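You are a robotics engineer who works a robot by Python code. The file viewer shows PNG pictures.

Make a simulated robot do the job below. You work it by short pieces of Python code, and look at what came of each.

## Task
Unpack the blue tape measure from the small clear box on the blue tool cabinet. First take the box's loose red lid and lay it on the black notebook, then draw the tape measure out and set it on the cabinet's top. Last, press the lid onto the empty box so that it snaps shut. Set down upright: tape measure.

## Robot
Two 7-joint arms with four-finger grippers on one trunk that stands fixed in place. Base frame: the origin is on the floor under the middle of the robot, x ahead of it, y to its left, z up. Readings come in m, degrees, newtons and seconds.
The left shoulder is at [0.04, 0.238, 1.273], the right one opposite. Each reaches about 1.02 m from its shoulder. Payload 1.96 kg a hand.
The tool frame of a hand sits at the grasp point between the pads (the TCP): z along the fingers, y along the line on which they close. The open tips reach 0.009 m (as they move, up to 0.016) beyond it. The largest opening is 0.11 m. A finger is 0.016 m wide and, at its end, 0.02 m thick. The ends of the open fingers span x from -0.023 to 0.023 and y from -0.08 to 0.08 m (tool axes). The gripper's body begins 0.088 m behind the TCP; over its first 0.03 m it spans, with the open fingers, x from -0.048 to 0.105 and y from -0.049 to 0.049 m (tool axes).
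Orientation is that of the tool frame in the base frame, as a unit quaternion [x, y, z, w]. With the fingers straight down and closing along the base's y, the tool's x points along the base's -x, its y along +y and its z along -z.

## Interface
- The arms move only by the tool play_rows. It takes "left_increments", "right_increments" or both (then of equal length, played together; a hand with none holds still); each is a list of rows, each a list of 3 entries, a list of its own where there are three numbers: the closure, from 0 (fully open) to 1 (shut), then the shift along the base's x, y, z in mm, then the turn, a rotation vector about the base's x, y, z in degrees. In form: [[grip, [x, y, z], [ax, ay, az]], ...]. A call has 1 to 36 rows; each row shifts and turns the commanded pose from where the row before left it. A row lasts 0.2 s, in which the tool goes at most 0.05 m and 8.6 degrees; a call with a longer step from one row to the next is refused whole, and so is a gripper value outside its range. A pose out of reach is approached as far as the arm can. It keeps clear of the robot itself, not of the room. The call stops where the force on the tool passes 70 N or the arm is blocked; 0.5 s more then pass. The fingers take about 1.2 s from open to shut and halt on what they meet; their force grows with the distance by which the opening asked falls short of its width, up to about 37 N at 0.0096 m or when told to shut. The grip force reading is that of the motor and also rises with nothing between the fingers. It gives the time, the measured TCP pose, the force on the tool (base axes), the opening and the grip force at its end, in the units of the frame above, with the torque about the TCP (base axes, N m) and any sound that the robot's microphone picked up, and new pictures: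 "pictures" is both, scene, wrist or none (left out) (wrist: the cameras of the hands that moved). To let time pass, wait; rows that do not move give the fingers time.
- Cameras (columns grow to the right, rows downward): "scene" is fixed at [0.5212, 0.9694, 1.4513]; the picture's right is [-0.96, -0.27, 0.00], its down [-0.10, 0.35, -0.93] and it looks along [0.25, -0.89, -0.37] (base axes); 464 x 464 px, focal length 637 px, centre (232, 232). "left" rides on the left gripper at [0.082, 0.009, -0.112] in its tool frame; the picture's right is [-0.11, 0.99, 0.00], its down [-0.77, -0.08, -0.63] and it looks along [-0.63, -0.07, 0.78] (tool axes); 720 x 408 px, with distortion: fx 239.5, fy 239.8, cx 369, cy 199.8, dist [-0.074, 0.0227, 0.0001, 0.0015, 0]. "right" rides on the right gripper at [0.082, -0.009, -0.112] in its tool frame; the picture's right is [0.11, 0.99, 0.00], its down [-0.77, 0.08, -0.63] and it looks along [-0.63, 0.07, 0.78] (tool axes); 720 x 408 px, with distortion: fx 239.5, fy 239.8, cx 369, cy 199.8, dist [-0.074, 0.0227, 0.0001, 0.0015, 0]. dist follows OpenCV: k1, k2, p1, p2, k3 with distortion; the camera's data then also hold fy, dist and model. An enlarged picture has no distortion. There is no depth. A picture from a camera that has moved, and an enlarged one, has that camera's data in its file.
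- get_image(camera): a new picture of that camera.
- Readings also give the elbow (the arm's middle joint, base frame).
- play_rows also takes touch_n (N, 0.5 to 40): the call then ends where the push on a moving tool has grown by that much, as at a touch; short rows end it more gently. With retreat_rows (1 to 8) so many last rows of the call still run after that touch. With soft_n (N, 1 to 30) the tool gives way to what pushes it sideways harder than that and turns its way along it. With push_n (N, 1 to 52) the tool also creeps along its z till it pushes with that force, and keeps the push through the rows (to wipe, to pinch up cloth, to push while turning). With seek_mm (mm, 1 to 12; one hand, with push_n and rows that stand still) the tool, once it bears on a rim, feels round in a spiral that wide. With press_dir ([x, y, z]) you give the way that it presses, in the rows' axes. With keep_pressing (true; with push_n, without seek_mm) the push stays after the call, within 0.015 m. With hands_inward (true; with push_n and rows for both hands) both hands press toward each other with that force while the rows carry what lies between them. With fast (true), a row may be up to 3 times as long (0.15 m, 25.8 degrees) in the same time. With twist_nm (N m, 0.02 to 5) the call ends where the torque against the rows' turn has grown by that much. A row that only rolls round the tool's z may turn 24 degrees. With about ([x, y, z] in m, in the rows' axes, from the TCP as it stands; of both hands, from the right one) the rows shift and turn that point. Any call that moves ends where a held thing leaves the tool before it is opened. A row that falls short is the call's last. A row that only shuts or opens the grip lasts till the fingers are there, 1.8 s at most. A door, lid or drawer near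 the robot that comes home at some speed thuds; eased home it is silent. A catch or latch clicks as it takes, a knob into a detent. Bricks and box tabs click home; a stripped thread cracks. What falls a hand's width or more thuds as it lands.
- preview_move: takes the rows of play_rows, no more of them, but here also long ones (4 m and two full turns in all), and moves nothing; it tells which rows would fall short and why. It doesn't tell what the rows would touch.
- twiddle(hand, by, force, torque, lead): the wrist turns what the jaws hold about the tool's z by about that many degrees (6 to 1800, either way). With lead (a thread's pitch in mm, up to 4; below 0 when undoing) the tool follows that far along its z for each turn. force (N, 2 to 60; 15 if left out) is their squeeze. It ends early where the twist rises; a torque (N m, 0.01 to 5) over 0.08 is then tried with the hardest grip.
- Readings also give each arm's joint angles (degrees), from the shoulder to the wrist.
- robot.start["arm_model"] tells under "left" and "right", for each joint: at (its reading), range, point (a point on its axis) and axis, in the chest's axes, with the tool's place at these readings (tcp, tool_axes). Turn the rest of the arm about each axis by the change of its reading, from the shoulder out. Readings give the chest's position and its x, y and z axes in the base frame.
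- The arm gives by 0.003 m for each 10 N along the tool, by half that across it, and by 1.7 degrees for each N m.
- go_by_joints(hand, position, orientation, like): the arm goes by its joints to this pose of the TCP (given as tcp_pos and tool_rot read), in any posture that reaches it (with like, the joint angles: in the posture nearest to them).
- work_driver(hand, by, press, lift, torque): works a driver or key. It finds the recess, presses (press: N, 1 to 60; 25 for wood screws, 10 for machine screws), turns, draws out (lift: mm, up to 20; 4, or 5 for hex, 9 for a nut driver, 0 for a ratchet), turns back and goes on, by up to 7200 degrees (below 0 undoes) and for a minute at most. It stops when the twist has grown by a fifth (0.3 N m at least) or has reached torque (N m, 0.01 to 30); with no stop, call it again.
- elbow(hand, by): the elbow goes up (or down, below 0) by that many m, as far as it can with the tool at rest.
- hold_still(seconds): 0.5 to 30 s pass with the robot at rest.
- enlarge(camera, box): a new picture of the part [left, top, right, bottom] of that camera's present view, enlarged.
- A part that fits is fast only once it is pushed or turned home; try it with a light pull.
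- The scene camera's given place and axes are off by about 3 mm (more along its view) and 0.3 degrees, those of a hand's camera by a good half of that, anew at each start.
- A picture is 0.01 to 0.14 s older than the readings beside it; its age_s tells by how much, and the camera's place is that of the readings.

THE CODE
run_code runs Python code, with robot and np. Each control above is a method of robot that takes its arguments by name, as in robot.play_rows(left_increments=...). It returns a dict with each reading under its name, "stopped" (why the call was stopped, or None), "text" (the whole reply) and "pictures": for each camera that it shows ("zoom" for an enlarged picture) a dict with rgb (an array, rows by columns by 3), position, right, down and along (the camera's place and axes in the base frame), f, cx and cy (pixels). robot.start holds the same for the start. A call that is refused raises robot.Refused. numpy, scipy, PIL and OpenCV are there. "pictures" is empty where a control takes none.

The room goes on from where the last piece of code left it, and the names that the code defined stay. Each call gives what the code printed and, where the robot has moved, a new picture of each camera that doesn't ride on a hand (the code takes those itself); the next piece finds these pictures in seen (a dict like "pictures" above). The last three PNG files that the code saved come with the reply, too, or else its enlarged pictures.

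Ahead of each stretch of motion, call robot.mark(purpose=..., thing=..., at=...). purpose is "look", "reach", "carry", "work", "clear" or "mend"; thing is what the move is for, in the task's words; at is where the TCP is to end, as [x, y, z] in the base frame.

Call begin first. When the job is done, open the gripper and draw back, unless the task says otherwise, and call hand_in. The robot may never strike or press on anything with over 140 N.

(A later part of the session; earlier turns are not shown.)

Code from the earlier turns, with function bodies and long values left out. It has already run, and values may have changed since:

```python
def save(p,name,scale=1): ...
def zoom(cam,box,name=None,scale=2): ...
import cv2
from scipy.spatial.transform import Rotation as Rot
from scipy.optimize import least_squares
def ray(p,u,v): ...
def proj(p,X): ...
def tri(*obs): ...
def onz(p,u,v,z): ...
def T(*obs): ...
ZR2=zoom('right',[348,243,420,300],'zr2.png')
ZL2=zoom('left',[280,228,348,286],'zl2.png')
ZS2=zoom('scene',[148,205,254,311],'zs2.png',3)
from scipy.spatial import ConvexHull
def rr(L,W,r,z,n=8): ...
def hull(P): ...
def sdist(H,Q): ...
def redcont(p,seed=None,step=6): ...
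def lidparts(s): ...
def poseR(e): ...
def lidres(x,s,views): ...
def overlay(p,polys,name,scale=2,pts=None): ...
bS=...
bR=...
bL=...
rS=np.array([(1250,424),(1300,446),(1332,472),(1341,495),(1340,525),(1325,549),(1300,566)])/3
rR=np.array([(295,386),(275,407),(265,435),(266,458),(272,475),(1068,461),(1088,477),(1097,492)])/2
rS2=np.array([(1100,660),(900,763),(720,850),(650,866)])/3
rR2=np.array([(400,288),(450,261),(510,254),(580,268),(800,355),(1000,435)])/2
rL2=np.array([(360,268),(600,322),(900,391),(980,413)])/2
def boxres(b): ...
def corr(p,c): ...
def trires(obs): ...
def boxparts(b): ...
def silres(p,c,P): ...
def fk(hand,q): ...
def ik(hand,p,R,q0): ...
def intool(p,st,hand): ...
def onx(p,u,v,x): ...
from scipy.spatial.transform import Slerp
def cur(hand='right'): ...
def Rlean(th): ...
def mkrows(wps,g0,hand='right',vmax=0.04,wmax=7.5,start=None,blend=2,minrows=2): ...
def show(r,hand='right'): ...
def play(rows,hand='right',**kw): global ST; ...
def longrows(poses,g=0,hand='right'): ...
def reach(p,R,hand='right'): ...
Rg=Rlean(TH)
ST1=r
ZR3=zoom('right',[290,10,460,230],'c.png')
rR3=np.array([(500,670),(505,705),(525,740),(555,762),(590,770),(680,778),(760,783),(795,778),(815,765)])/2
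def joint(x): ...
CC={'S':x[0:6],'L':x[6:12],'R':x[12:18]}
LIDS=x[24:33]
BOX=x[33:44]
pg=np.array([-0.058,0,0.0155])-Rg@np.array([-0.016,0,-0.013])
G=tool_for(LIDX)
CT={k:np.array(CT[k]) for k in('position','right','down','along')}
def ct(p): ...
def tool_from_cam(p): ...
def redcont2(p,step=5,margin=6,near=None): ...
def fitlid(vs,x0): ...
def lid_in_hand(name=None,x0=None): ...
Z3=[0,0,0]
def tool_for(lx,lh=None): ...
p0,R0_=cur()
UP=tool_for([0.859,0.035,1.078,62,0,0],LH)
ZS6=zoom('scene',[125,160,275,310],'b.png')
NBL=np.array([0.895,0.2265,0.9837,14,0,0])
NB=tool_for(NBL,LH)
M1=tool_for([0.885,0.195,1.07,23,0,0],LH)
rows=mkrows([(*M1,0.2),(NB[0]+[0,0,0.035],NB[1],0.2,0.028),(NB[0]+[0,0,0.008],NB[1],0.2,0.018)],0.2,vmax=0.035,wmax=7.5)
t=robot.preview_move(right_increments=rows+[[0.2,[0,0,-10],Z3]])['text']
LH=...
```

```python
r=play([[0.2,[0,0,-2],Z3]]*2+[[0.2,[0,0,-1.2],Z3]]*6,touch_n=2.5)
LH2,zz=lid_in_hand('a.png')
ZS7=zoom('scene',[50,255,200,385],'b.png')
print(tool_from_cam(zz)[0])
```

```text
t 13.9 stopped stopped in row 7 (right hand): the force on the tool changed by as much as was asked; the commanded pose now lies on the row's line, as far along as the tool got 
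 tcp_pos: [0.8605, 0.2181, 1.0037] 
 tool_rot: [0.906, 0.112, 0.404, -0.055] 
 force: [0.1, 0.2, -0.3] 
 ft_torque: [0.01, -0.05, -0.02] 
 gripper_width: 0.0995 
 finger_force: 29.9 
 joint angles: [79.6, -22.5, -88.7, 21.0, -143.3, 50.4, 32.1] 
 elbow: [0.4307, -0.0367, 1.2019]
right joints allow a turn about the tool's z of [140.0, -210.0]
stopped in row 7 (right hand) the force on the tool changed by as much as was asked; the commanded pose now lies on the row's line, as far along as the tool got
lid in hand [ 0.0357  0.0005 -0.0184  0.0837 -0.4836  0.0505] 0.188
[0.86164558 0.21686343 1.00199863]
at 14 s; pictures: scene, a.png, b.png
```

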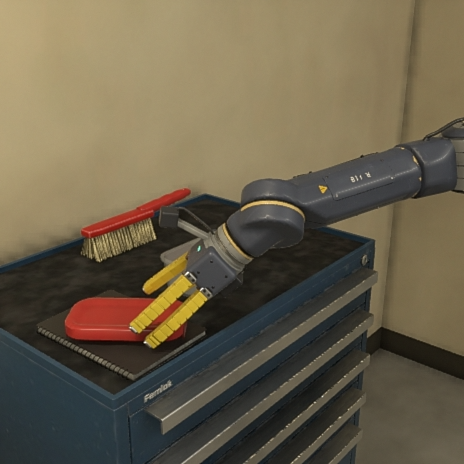

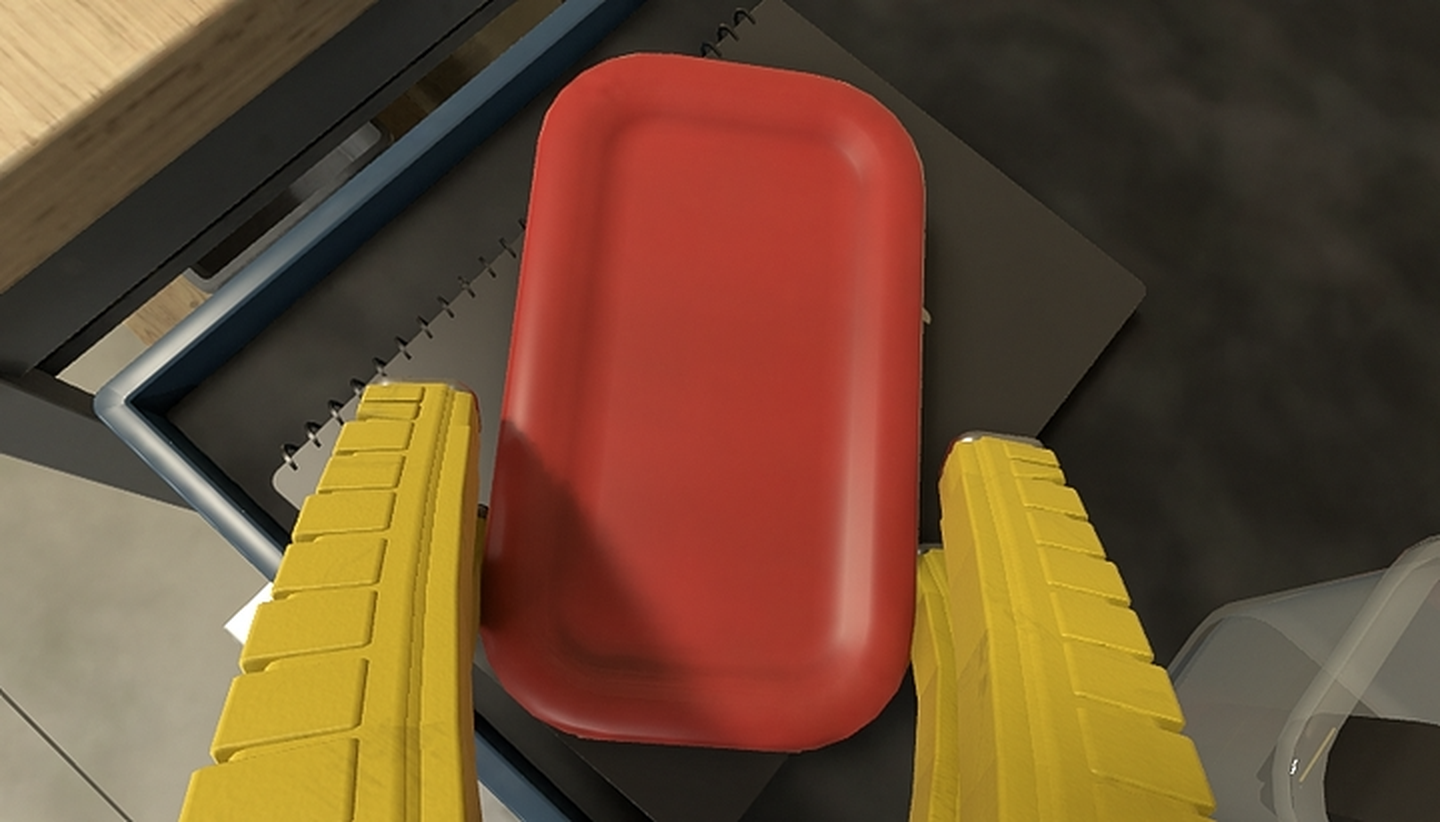

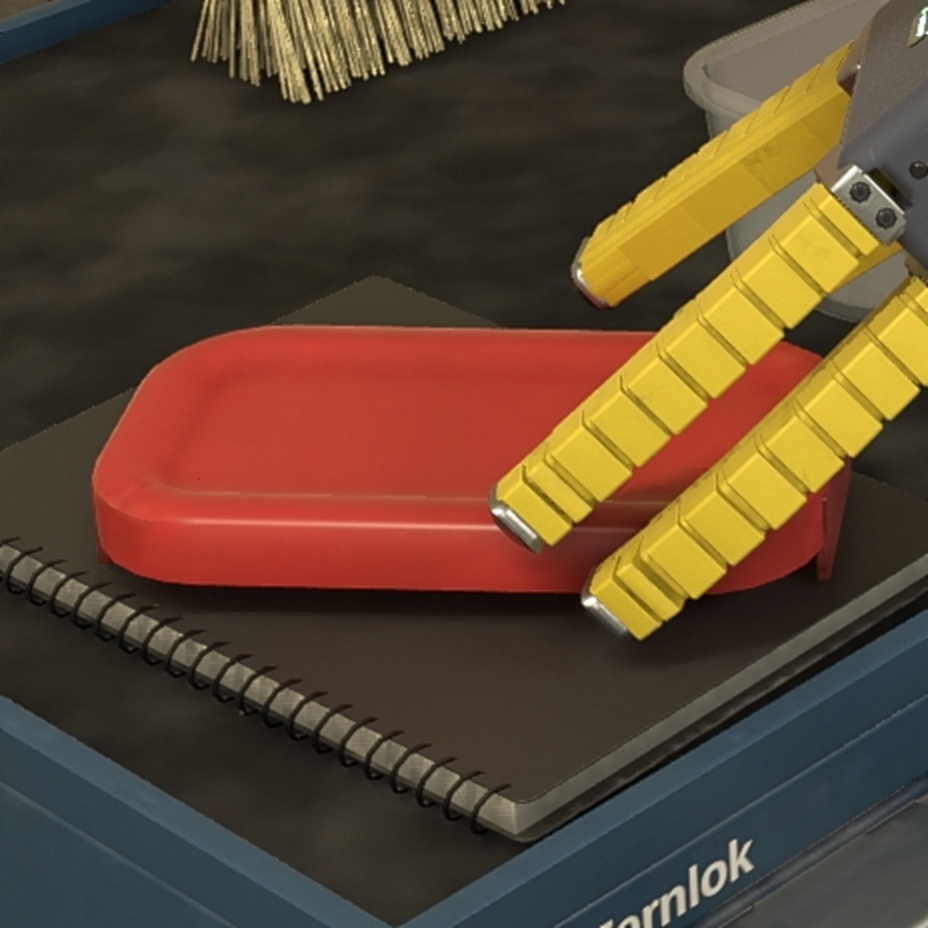

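```python
NBT=tool_from_cam(zz);NBR=cur()
ZR4=zoom('right',[500,225,720,408],'a.png')
save(ZS6,'b.png',3)
```

```text
at 14 s; pictures: a.png, b.png
```

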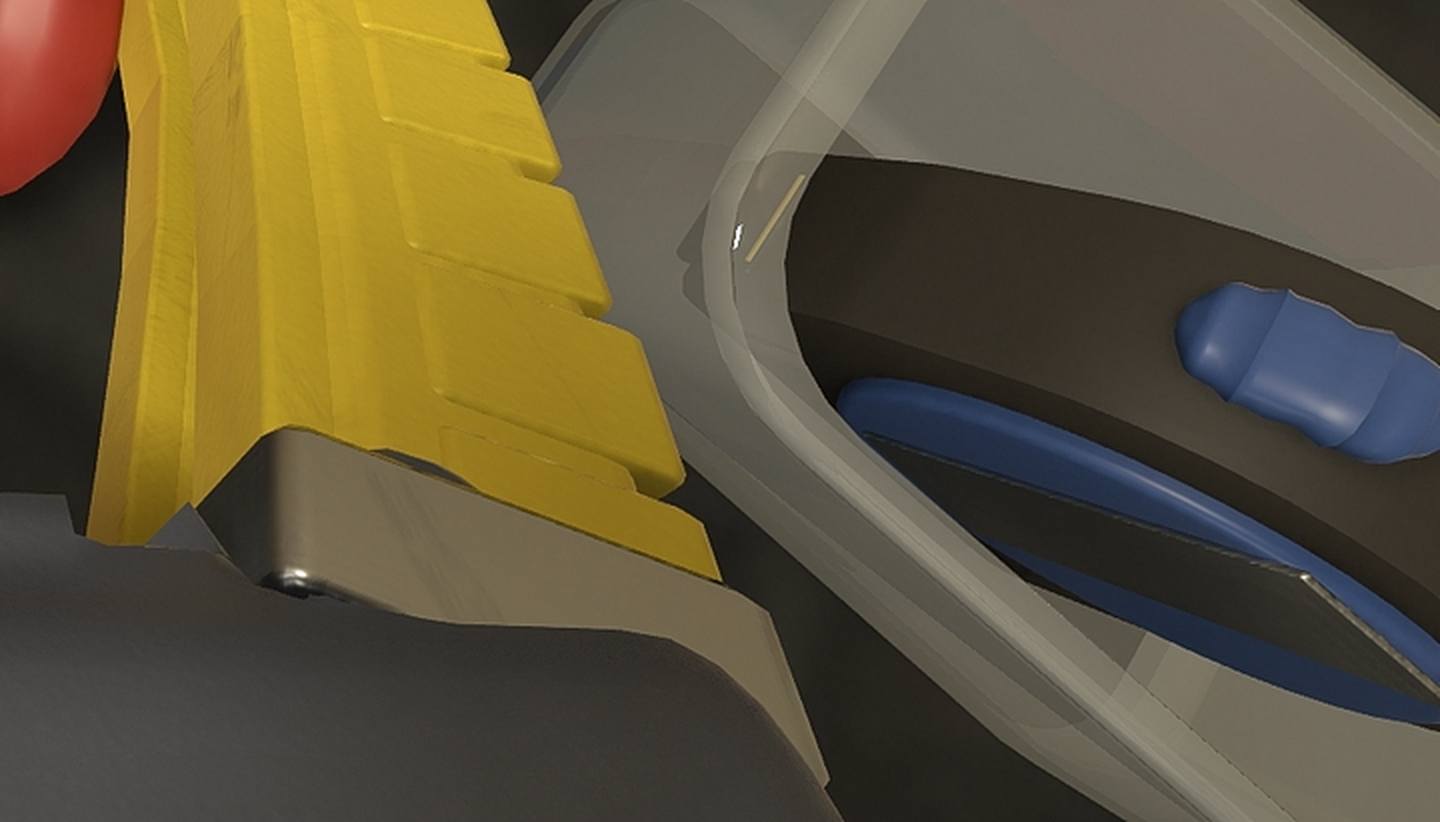

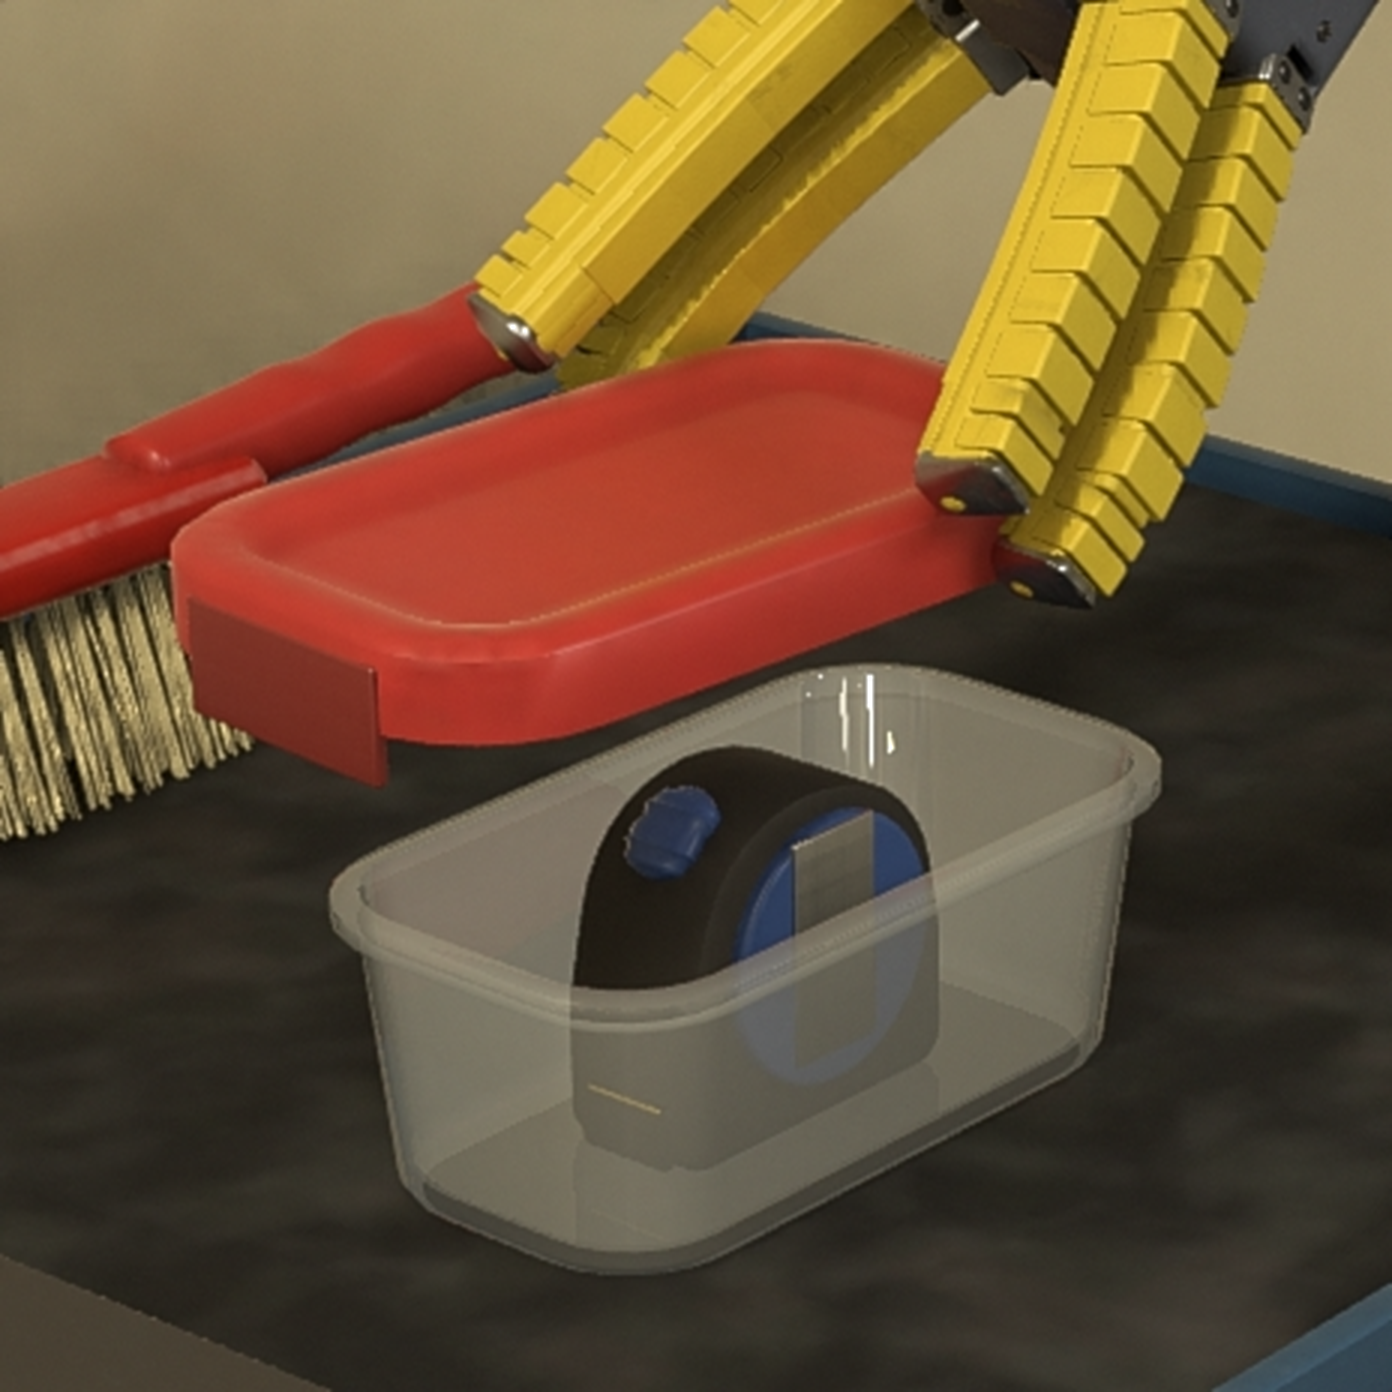

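```python
s6=corr(ZS6,CC['S']);r4=corr(ZR4,CC['R']);s2=corr(ZS2,CC['S']);l2=corr(ZL2,CC['L']);r2=corr(ZR2,CC['R']);r3=corr(ZR3,CC['R'])
def inbox(X): return (poseR([BOX[3],0,0]).T@(np.array(X)-BOX[:3])).round(4)
for n,o in dict(tapeend1=[(s6,589/3,1086/3),(r4,804/2,176/2)],tapeend2=[(s6,661/3,1113/3),(r4,748/2,262/2)],cliptop=[(s6,794/3,848/3),(r4,1306/2,574/2)]).items():
    X,e=tri(*o);print(n,X,e,inbox(X))
rS6=np.array([(329,900),(340,872),(365,853),(500,797),(700,716),(800,676),(850,663),(900,664),(950,674),(1050,703),(1110,722),(1150,746),(1162,770),(1160,797),(1140,818),(330,922),(345,943),(450,984),(540,1017),(610,1030),(680,1020),(850,947),(1050,859)])/3
rR4=np.array([(1292,0),(1370,60),(1438,115),(826,0),(770,90),(725,170),(705,240),(707,310),(725,370),(800,455),(1000,635),(1200,812)])/2
iS6=np.array([(358,892),(375,915),(450,945),(550,982),(610,991),(680,981),(800,930),(925,875),(1100,797),(1131,765)])/3
iR4=np.array([(925,5),(830,150),(797,210),(785,270),(797,340),(835,410),(930,495),(1030,580),(1200,735)])/2
def boxres2(b):
    body,rim=boxparts(b[:11]);o=[]
    for p,c,P in[(s2,bS,body),(r2,bR,body),(l2,bL,body),(s2,rS,rim),(r2,rR,rim),(s2,rS2,rim),(r2,rR2,rim),(l2,rL2,rim),(r3,rR3,rim),(s6,rS6,rim),(r4,rR4,rim)]: o.append(silres(p,c,P))
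    e=b[8]-b[11];inner=rr(b[4]+2*e,b[5]+2*e,b[6]+e,b[7])@poseR([b[3],0,0]).T+b[:3]
    o+= [silres(s6,iS6,inner),silres(r4,iR4,inner)]
    return np.concatenate(o)
g=least_squares(boxres2,np.r_[BOX,0.0015],x_scale=[.001]*3+[1]+[.001]*8);print(g.x.round(4),g.fun.std());BOX=g.x[:11];WALL=g.x[11]
print('inner',BOX[4]+2*(BOX[8]-WALL),BOX[5]+2*(BOX[8]-WALL),BOX[6]+BOX[8]-WALL,'outer',BOX[4]+2*(BOX[8]+BOX[9]),BOX[5]+2*(BOX[8]+BOX[9]),'top',BOX[2]+BOX[7])
def tapepts(t):
    cx,cy,z0,yaw,L,W,H,r1,r2_,rb,bv=t;P=[]
    for ins,w in((0,W/2-bv),(bv,W/2)):
        for (sx,zc,r,a0) in((1,H-r1,r1,0),(-1,H-r2_,r2_,90),(-1,rb,rb,180),(1,rb,rb,270)):
            for a in np.radians(a0+np.linspace(0,90,9)):
                for sy in(1,-1):P.append([sx*(L/2-r)+(r-ins)*np.cos(a),sy*w,zc+(r-ins)*np.sin(a)])
    return np.array(P)@poseR([yaw,0,0]).T+[cx,cy,z0]
tS=np.array([(573,1110),(572,1040),(574,970),(583,890),(605,832),(640,790),(690,756),(740,745),(800,759),(880,785),(912,812),(930,860),(938,930),(939,1000),(937,1045),(925,1070),(820,1122),(725,1168),(700,1171)])/3
tL=np.array([(449,380),(465,320),(497,212),(525,192),(650,219),(820,256),(846,280),(830,350),(812,412)])/2
tR=np.array([(500,375),(497,300),(503,248),(545,208),(590,177),(700,221),(835,274),(856,300),(861,370),(859,435)])/2
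tR4=np.array([(790,152),(900,160),(1050,184),(1200,218),(1330,262),(1435,308)])/2
def tres(t):
    P=tapepts(t);return np.concatenate([silres(p,c,P) for p,c in((s6,tS),(l2,tL),(r2,tR),(r4,tR4))]+[[(t[10]-.003)*500,(t[9]-.005)*500]])
h=least_squares(tres,[.845,.012,.964,67,.072,.036,.072,.033,.033,.005,.003],x_scale=[.001]*3+[1]+[.001]*7);TAPE=h.x;print(TAPE.round(4),h.fun.std(),inbox(TAPE[:3]))
```

```text
tapeend1 [0.8684 0.0402 0.9773] [0.0007, 0.0007] [ 0.0352 -0.0112  0.0167]
tapeend2 [0.8518 0.0474 0.9773] [0.0007, 0.0007] [0.0352 0.0069 0.0167]
cliptop [0.833  0.024  1.0229] [0.0003, 0.0003] [0.0063 0.0148 0.0623]
[ 0.8442  0.0124  0.9599 66.0127  0.1419  0.0683  0.016   0.062   0.0069  0.0038  0.0043  0.0023] 0.5840521488509612
inner 0.15116533402978555 0.07757339355697004 0.020651349109767264 outer 0.1632716928426763 0.08967975236986081 top 1.0219123819572309
[ 0.8447  0.012   0.9655 66.0845  0.0704  0.0375  0.0671  0.0342  0.0348  0.0054  0.0045] 0.5594282279035968 [-0.0002 -0.0006  0.0056]
at 14 s; pictures: none, as the robot has not moved
```

```python
RT=poseR([TAPE[3]-90,0,0])@Rlean(23.5)
Rb=poseR([BOX[3],0,0])
GT=np.array([TAPE[0],TAPE[1],1.000])+Rb@[0,-0.0005,0]
p0,R0_=cur()
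w1=p0-0.02*R0_[:,2]+[0,0,0.03]
Rm=Slerp([0,1],Rot.from_matrix([R0_,RT]))
rows=mkrows([(w1,R0_,0,0.022),(np.array([0.83,0.165,1.085]),Rm(0.2).as_matrix(),0.05),(np.array([0.838,0.06,1.085]),Rm(0.8).as_matrix(),0.22),(GT+[0,0,0.066],RT,0.27)],0,vmax=0.035)
print([float(reach(*w)) for w in mkrows.poses],reach(GT,RT))
t=robot.preview_move(right_increments=rows+[[0.27,[0,0,-33],Z3]]*2)['text'];print(t)
if t.startswith('every'):
    robot.mark(purpose='clear',thing='red lid',at=p0.round(4).tolist())
    r=play([[0,Z3,Z3]])
    _,zz=lid_in_hand()
    if r['right_gripper_width']>0.108:
        robot.mark(purpose='reach',thing='blue tape measure',at=GT.round(4).tolist())
        r=play(rows,pictures='wrist');save(r['pictures']['right'],'a.png',2)
        ZS8=zoom('scene',[140,170,275,305],'b.png')
        ZS9=zoom('scene',[45,255,205,385],'c.png')
```

```text
[0.7827, 0.7763, 0.7673, 0.7564, 0.7464, 0.7439, 0.7481, 0.7544, 0.7619, 0.7695, 0.7751, 0.7772] 0.78
every row is in reach
t 14.7 stopped None 
 tcp_pos: [0.8628, 0.217, 1.0041] 
 tool_rot: [0.906, 0.112, 0.404, -0.055] 
 force: [0.5, 1.0, -0.1] 
 ft_torque: [-0.04, 0.0, 0.04] 
 gripper_width: 0.1098 
 finger_force: 0.2 
 joint angles: [79.6, -22.2, -88.8, 21.5, -143.5, 50.5, 32.4] 
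 elbow: [0.4283, -0.0404, 1.2037]
right joints allow a turn about the tool's z of [140.0, -210.0]
lid in hand [ 0.0357  0.0004 -0.0185  0.021  -0.38   -0.2616] 0.204
t 17.6 stopped None 
 tcp_pos: [0.844, 0.01, 1.0657] 
 tool_rot: [0.958, -0.204, 0.197, 0.043] 
 force: [0.7, -0.4, 0.1] 
 ft_torque: [0.01, 0.0, -0.02] 
 gripper_width: 0.0808 
 finger_force: 2.4 
 joint angles: [91.9, -8.9, -97.6, 29.3, -130.6, 92.4, 37.2] 
 elbow: [0.4735, -0.1387, 1.2862]
right joints allow a turn about the tool's z of [140.0, -210.0]
at 18 s; pictures: scene, a.png, b.png, c.png
```

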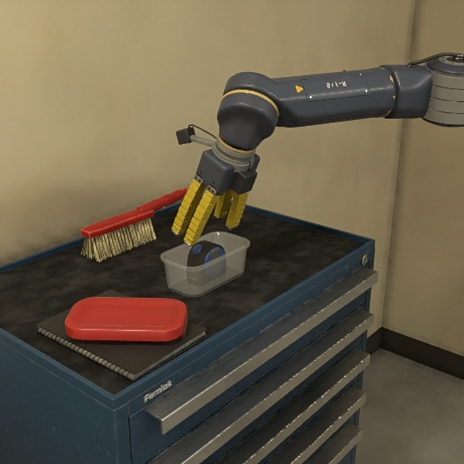

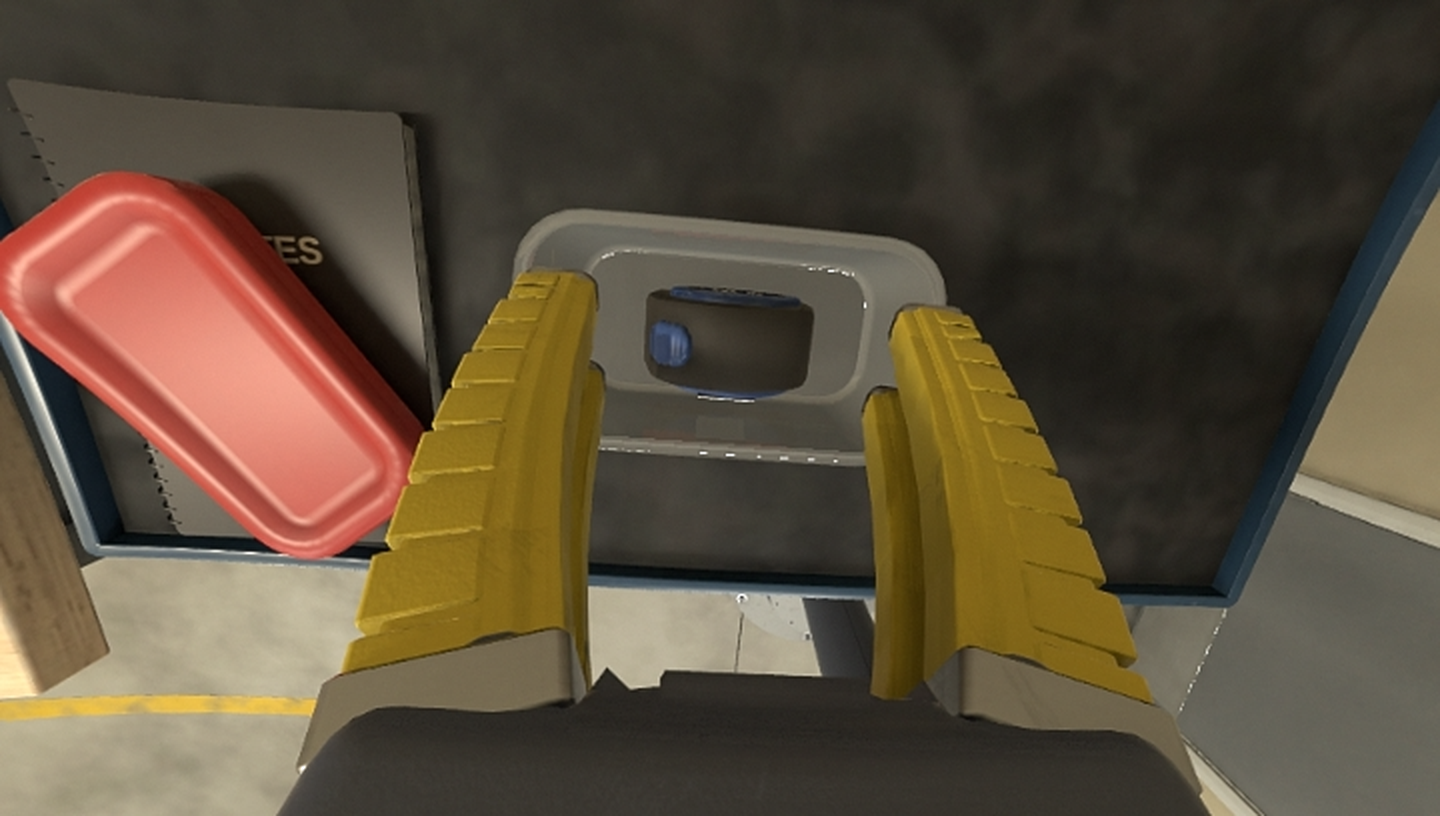

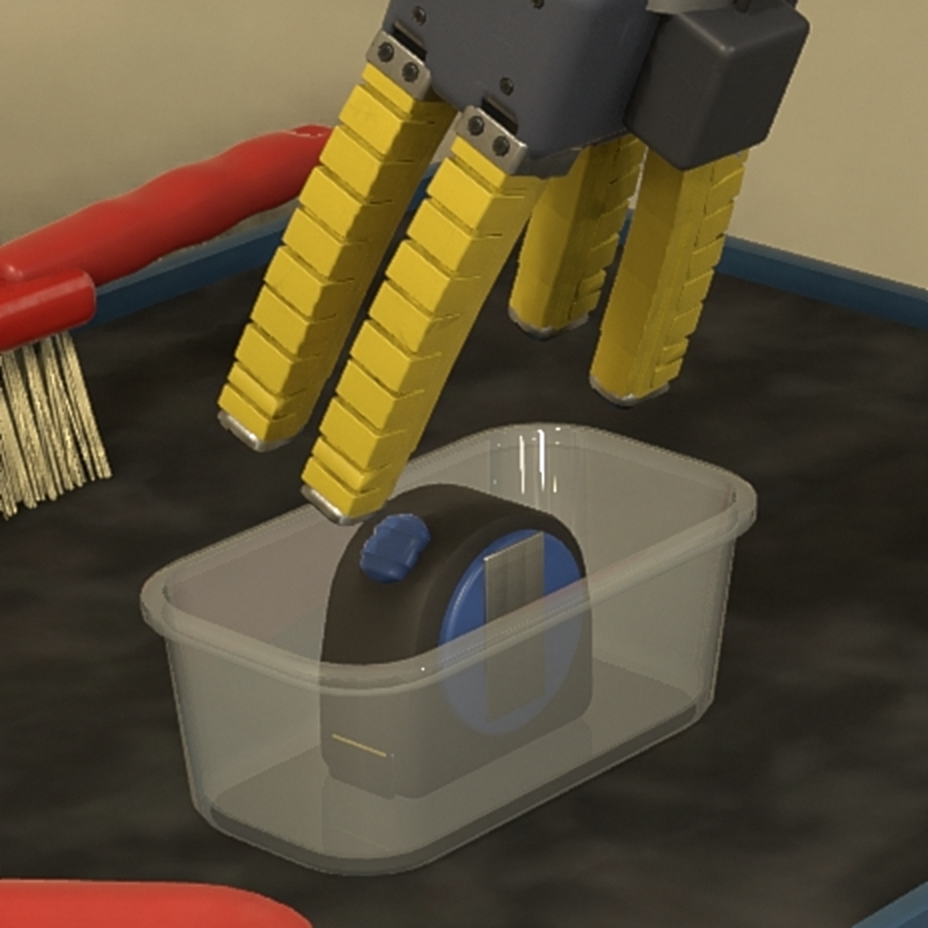

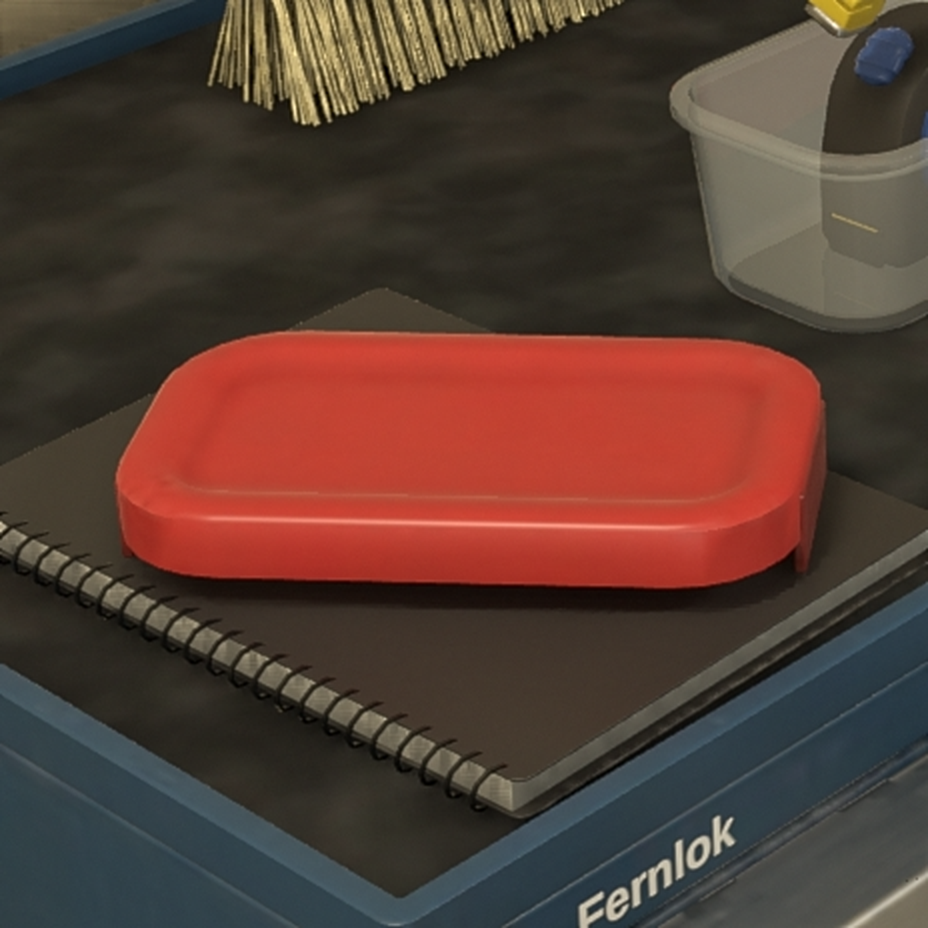

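```python
ZR5=zoom('right',[250,90,490,245]);r5=corr(ZR5,CC['R']);TT=tool_from_cam(ZR5);print(TT[0],cur()[0],np.degrees(Rot.from_matrix(TT[1]@RT.T).as_rotvec()))
body,rim=boxparts(BOX)
P=tapepts(TAPE);q=proj(r5,P);Hh=P[ConvexHull(q).vertices]
overlay(r5,[rim[:32],Hh],'a.png');save(ZR5,'b.png',2)
a=ct(ZR5)
```

```text
[0.84335844 0.00838184 1.06507734] [0.844  0.01   1.0657] [ 0.02682521  0.29282807 -0.11974686]
at 18 s; pictures: a.png, b.png
```

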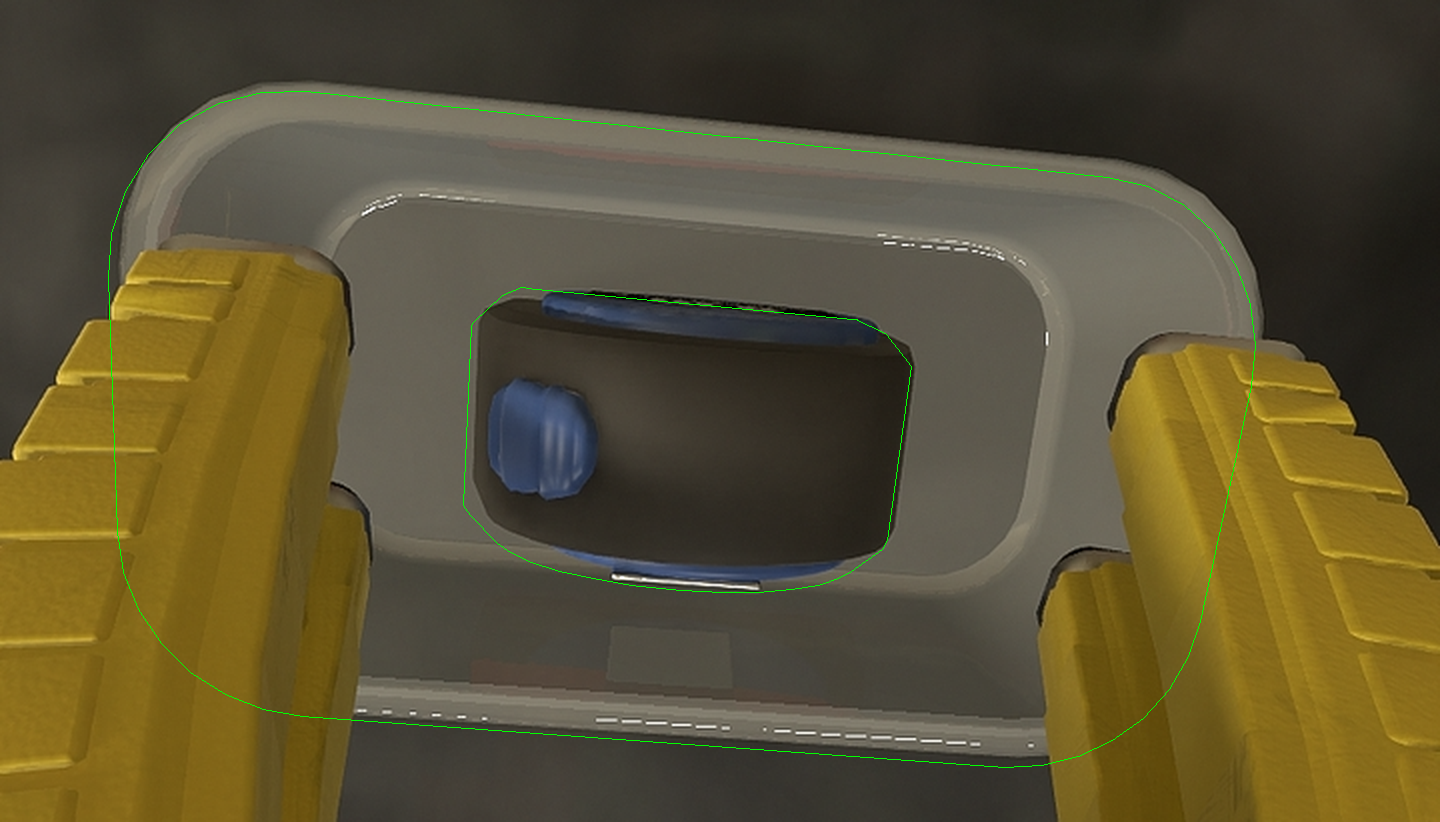

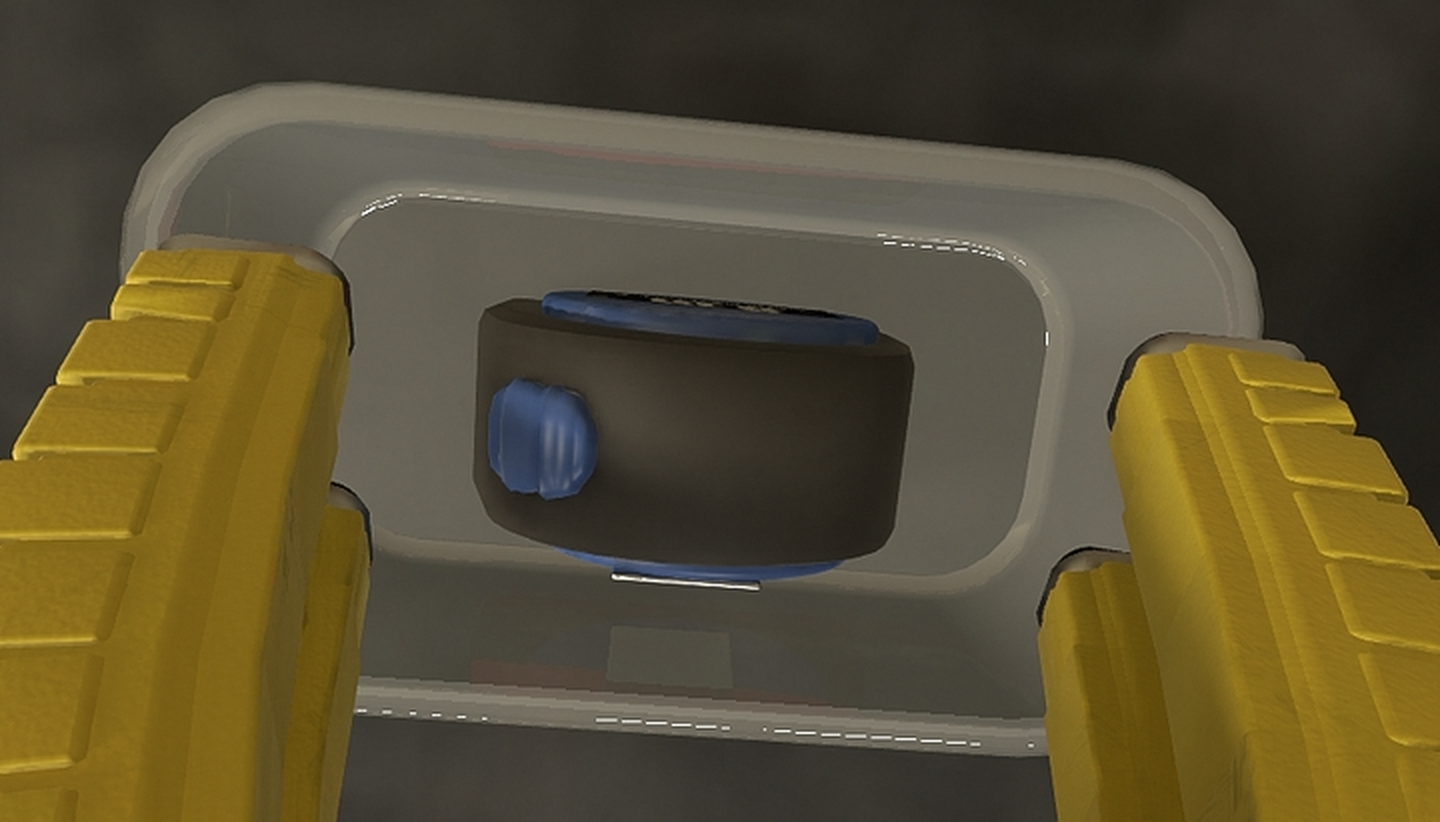

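```python
for n,(u,v,xx) in dict(Lo0=(130,270,.023),Lo1=(112,310,.023),Lo2=(58,380,.023),Lo3=(14,452,.023),Ro0=(1335,385,.023),Ro1=(1356,422,.023),Ro2=(1408,492,.023),Li=(350,330,.009),Ri=(1110,415,.009),Li2=(370,545,-.02),Ri2=(1038,615,-.02),Ltip=(230,236,.022),Rtip=(1220,334,.022)).items(): print(n,onx(a,u/2,v/2,xx))
GT2=GT+Rb@[-0.001,-0.0009,0]
d=GT2-TT[0];print(d,Rb.T@d)
```

```text
Lo0 [ 0.023  -0.0626  0.0023]
Lo1 [ 0.023  -0.0613 -0.006 ]
Lo2 [ 0.023 -0.061 -0.019]
Lo3 [ 0.023  -0.06   -0.0301]
Ro0 [0.023  0.0619 0.0028]
Ro1 [ 0.023   0.0611 -0.0048]
Ro2 [ 0.023   0.061  -0.0172]
Li [ 0.009  -0.0462  0.0197]
Ri [0.009  0.0453 0.0166]
Li2 [-0.02   -0.045   0.0158]
Ri2 [-0.02    0.0436  0.0128]
Ltip [ 0.022  -0.0566  0.0142]
Rtip [0.022  0.0535 0.0143]
[ 0.00216927  0.00213713 -0.06507734] [ 0.00283445 -0.0011131  -0.06507734]
at 18 s; pictures: none, as the robot has not moved
```

```python
robot.mark(purpose='reach',thing='blue tape measure',at=GT2.round(4).tolist())
rows=mkrows([(GT2+[0,0,0.048],RT,0.27),(GT2,RT,0.27)],0.27,vmax=0.014,start=TT)
r=play(rows)
z=zoom('right',[230,70,520,270],'a.png');print(tool_from_cam(z)[0],GT2)
if r['stopped'] is None and np.linalg.norm(r['right_force'])<2.5:
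    r=play([[0.36,Z3,Z3],[0.5,Z3,Z3],[0.5,Z3,Z3]])
    ZR6=zoom('right',[230,70,520,270],'b.png')
ZS10=zoom('scene',[140,180,275,315],'c.png')
```

```text
t 19.3 stopped None 
 tcp_pos: [0.849, 0.0132, 1.0004] 
 tool_rot: [0.957, -0.204, 0.201, 0.042] 
 force: [-0.2, 1.0, 0.6] 
 ft_torque: [-0.01, 0.02, -0.01] 
 gripper_width: 0.0808 
 finger_force: 1.4 
 joint angles: [86.5, -11.0, -97.8, 24.6, -131.3, 86.1, 39.1] 
 elbow: [0.4691, -0.1217, 1.2402]
right joints allow a turn about the tool's z of [140.0, -210.0]
[0.8456365  0.01225678 0.99870864] [0.84552772 0.01051898 1.        ]
t 20.7 stopped None 
 tcp_pos: [0.8484, 0.013, 1.0008] 
 tool_rot: [0.957, -0.204, 0.201, 0.042] 
 force: [0.5, -0.3, 1.3] 
 ft_torque: [-0.07, 0.03, -0.06] 
 gripper_width: 0.0709 
 finger_force: 36.7 
 joint angles: [86.5, -11.0, -97.8, 24.5, -131.3, 86.2, 39.0] 
 elbow: [0.4662, -0.1253, 1.2433]
right joints allow a turn about the tool's z of [140.0, -210.0]
at 21 s; pictures: scene, a.png, b.png, c.png
```

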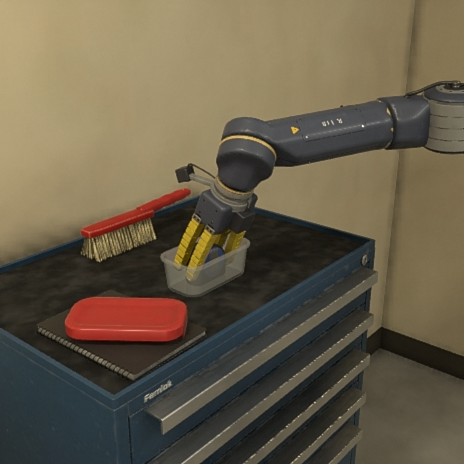

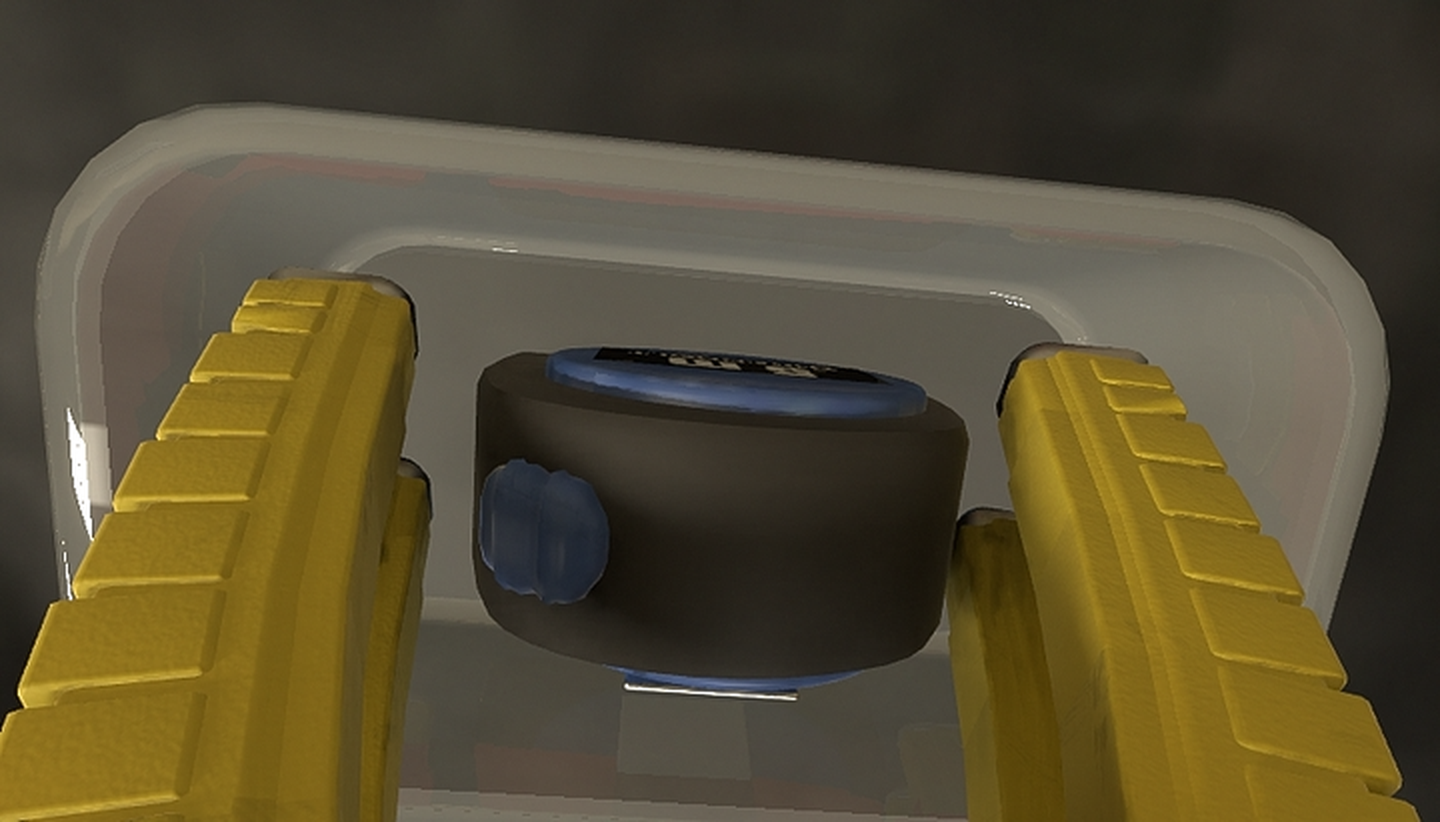

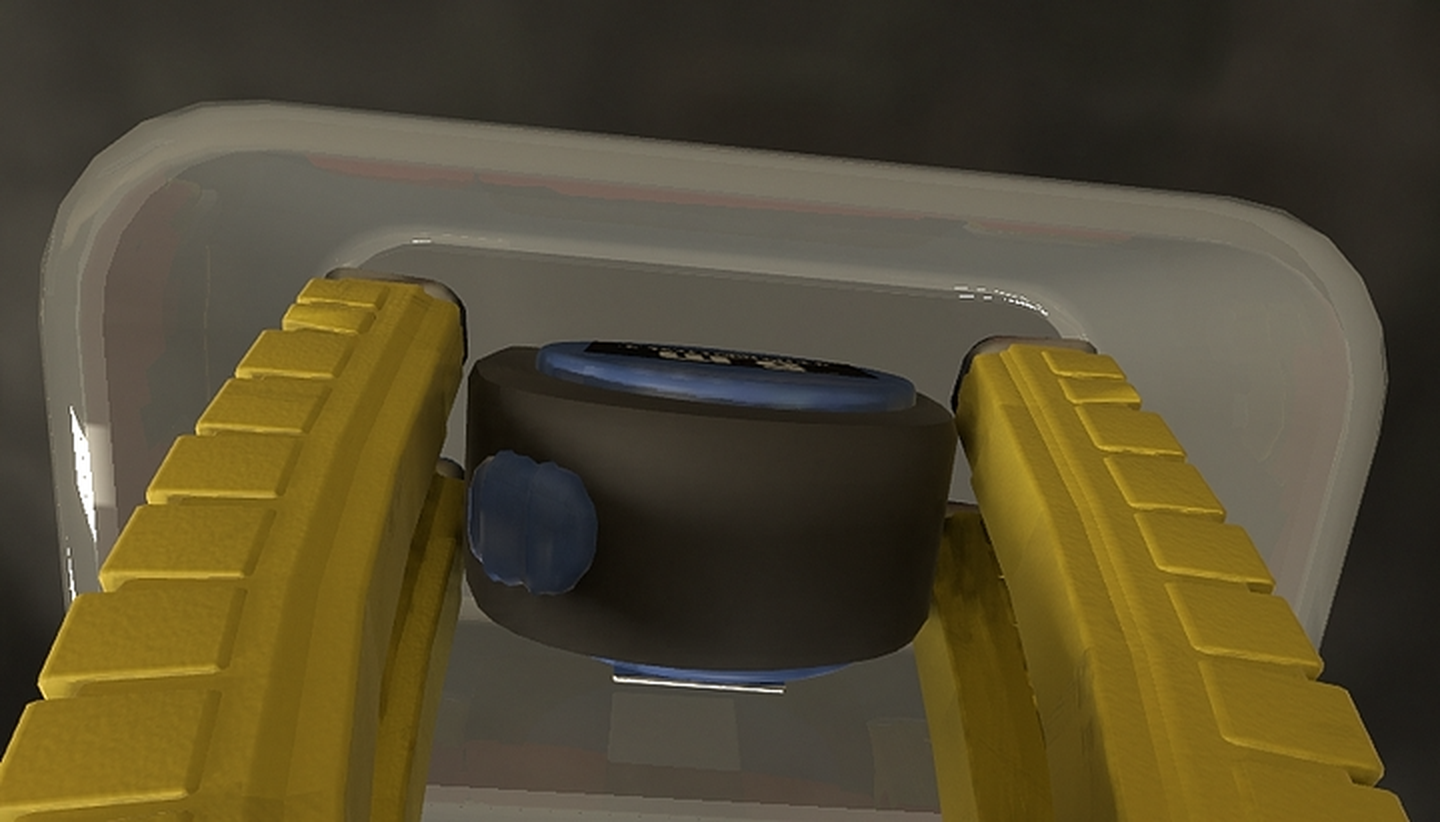

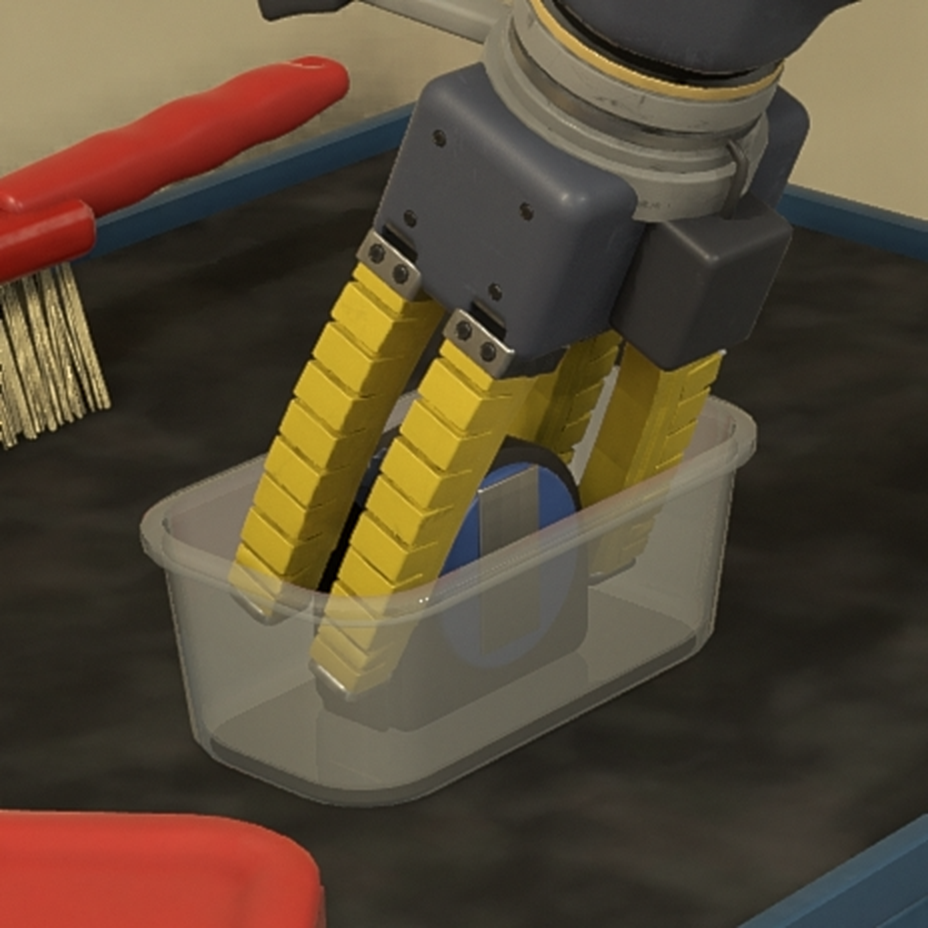

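```python
TP=np.array([BOX[0],BOX[1],0.997])+Rb@[-0.18,0.05,0]
robot.mark(purpose='carry',thing='blue tape measure',at=TP.round(4).tolist())
CMD=(np.array([0.8465,0.012,1.000]),RT)
U=(CMD[0]+[0,0,0.078],RT)
r=play(mkrows([(*U,0.5)],0.5,vmax=0.02,start=CMD));CMD=U
ZR7=zoom('right',[230,70,520,270],'b.png')
ZS11=zoom('scene',[135,160,285,310],'c.png')
```

```text
t 22.2 stopped None 
 tcp_pos: [0.8488, 0.013, 1.0773] 
 tool_rot: [0.957, -0.204, 0.201, 0.041] 
 force: [0.7, -0.3, -2.4] 
 ft_torque: [0.0, 0.04, 0.03] 
 gripper_width: 0.0709 
 finger_force: 36.9 
 joint angles: [92.9, -9.8, -98.1, 27.3, -129.5, 92.4, 36.1] 
 elbow: [0.4677, -0.1344, 1.2875]
right joints allow a turn about the tool's z of [140.0, -210.0]
at 22 s; pictures: scene, b.png, c.png
```

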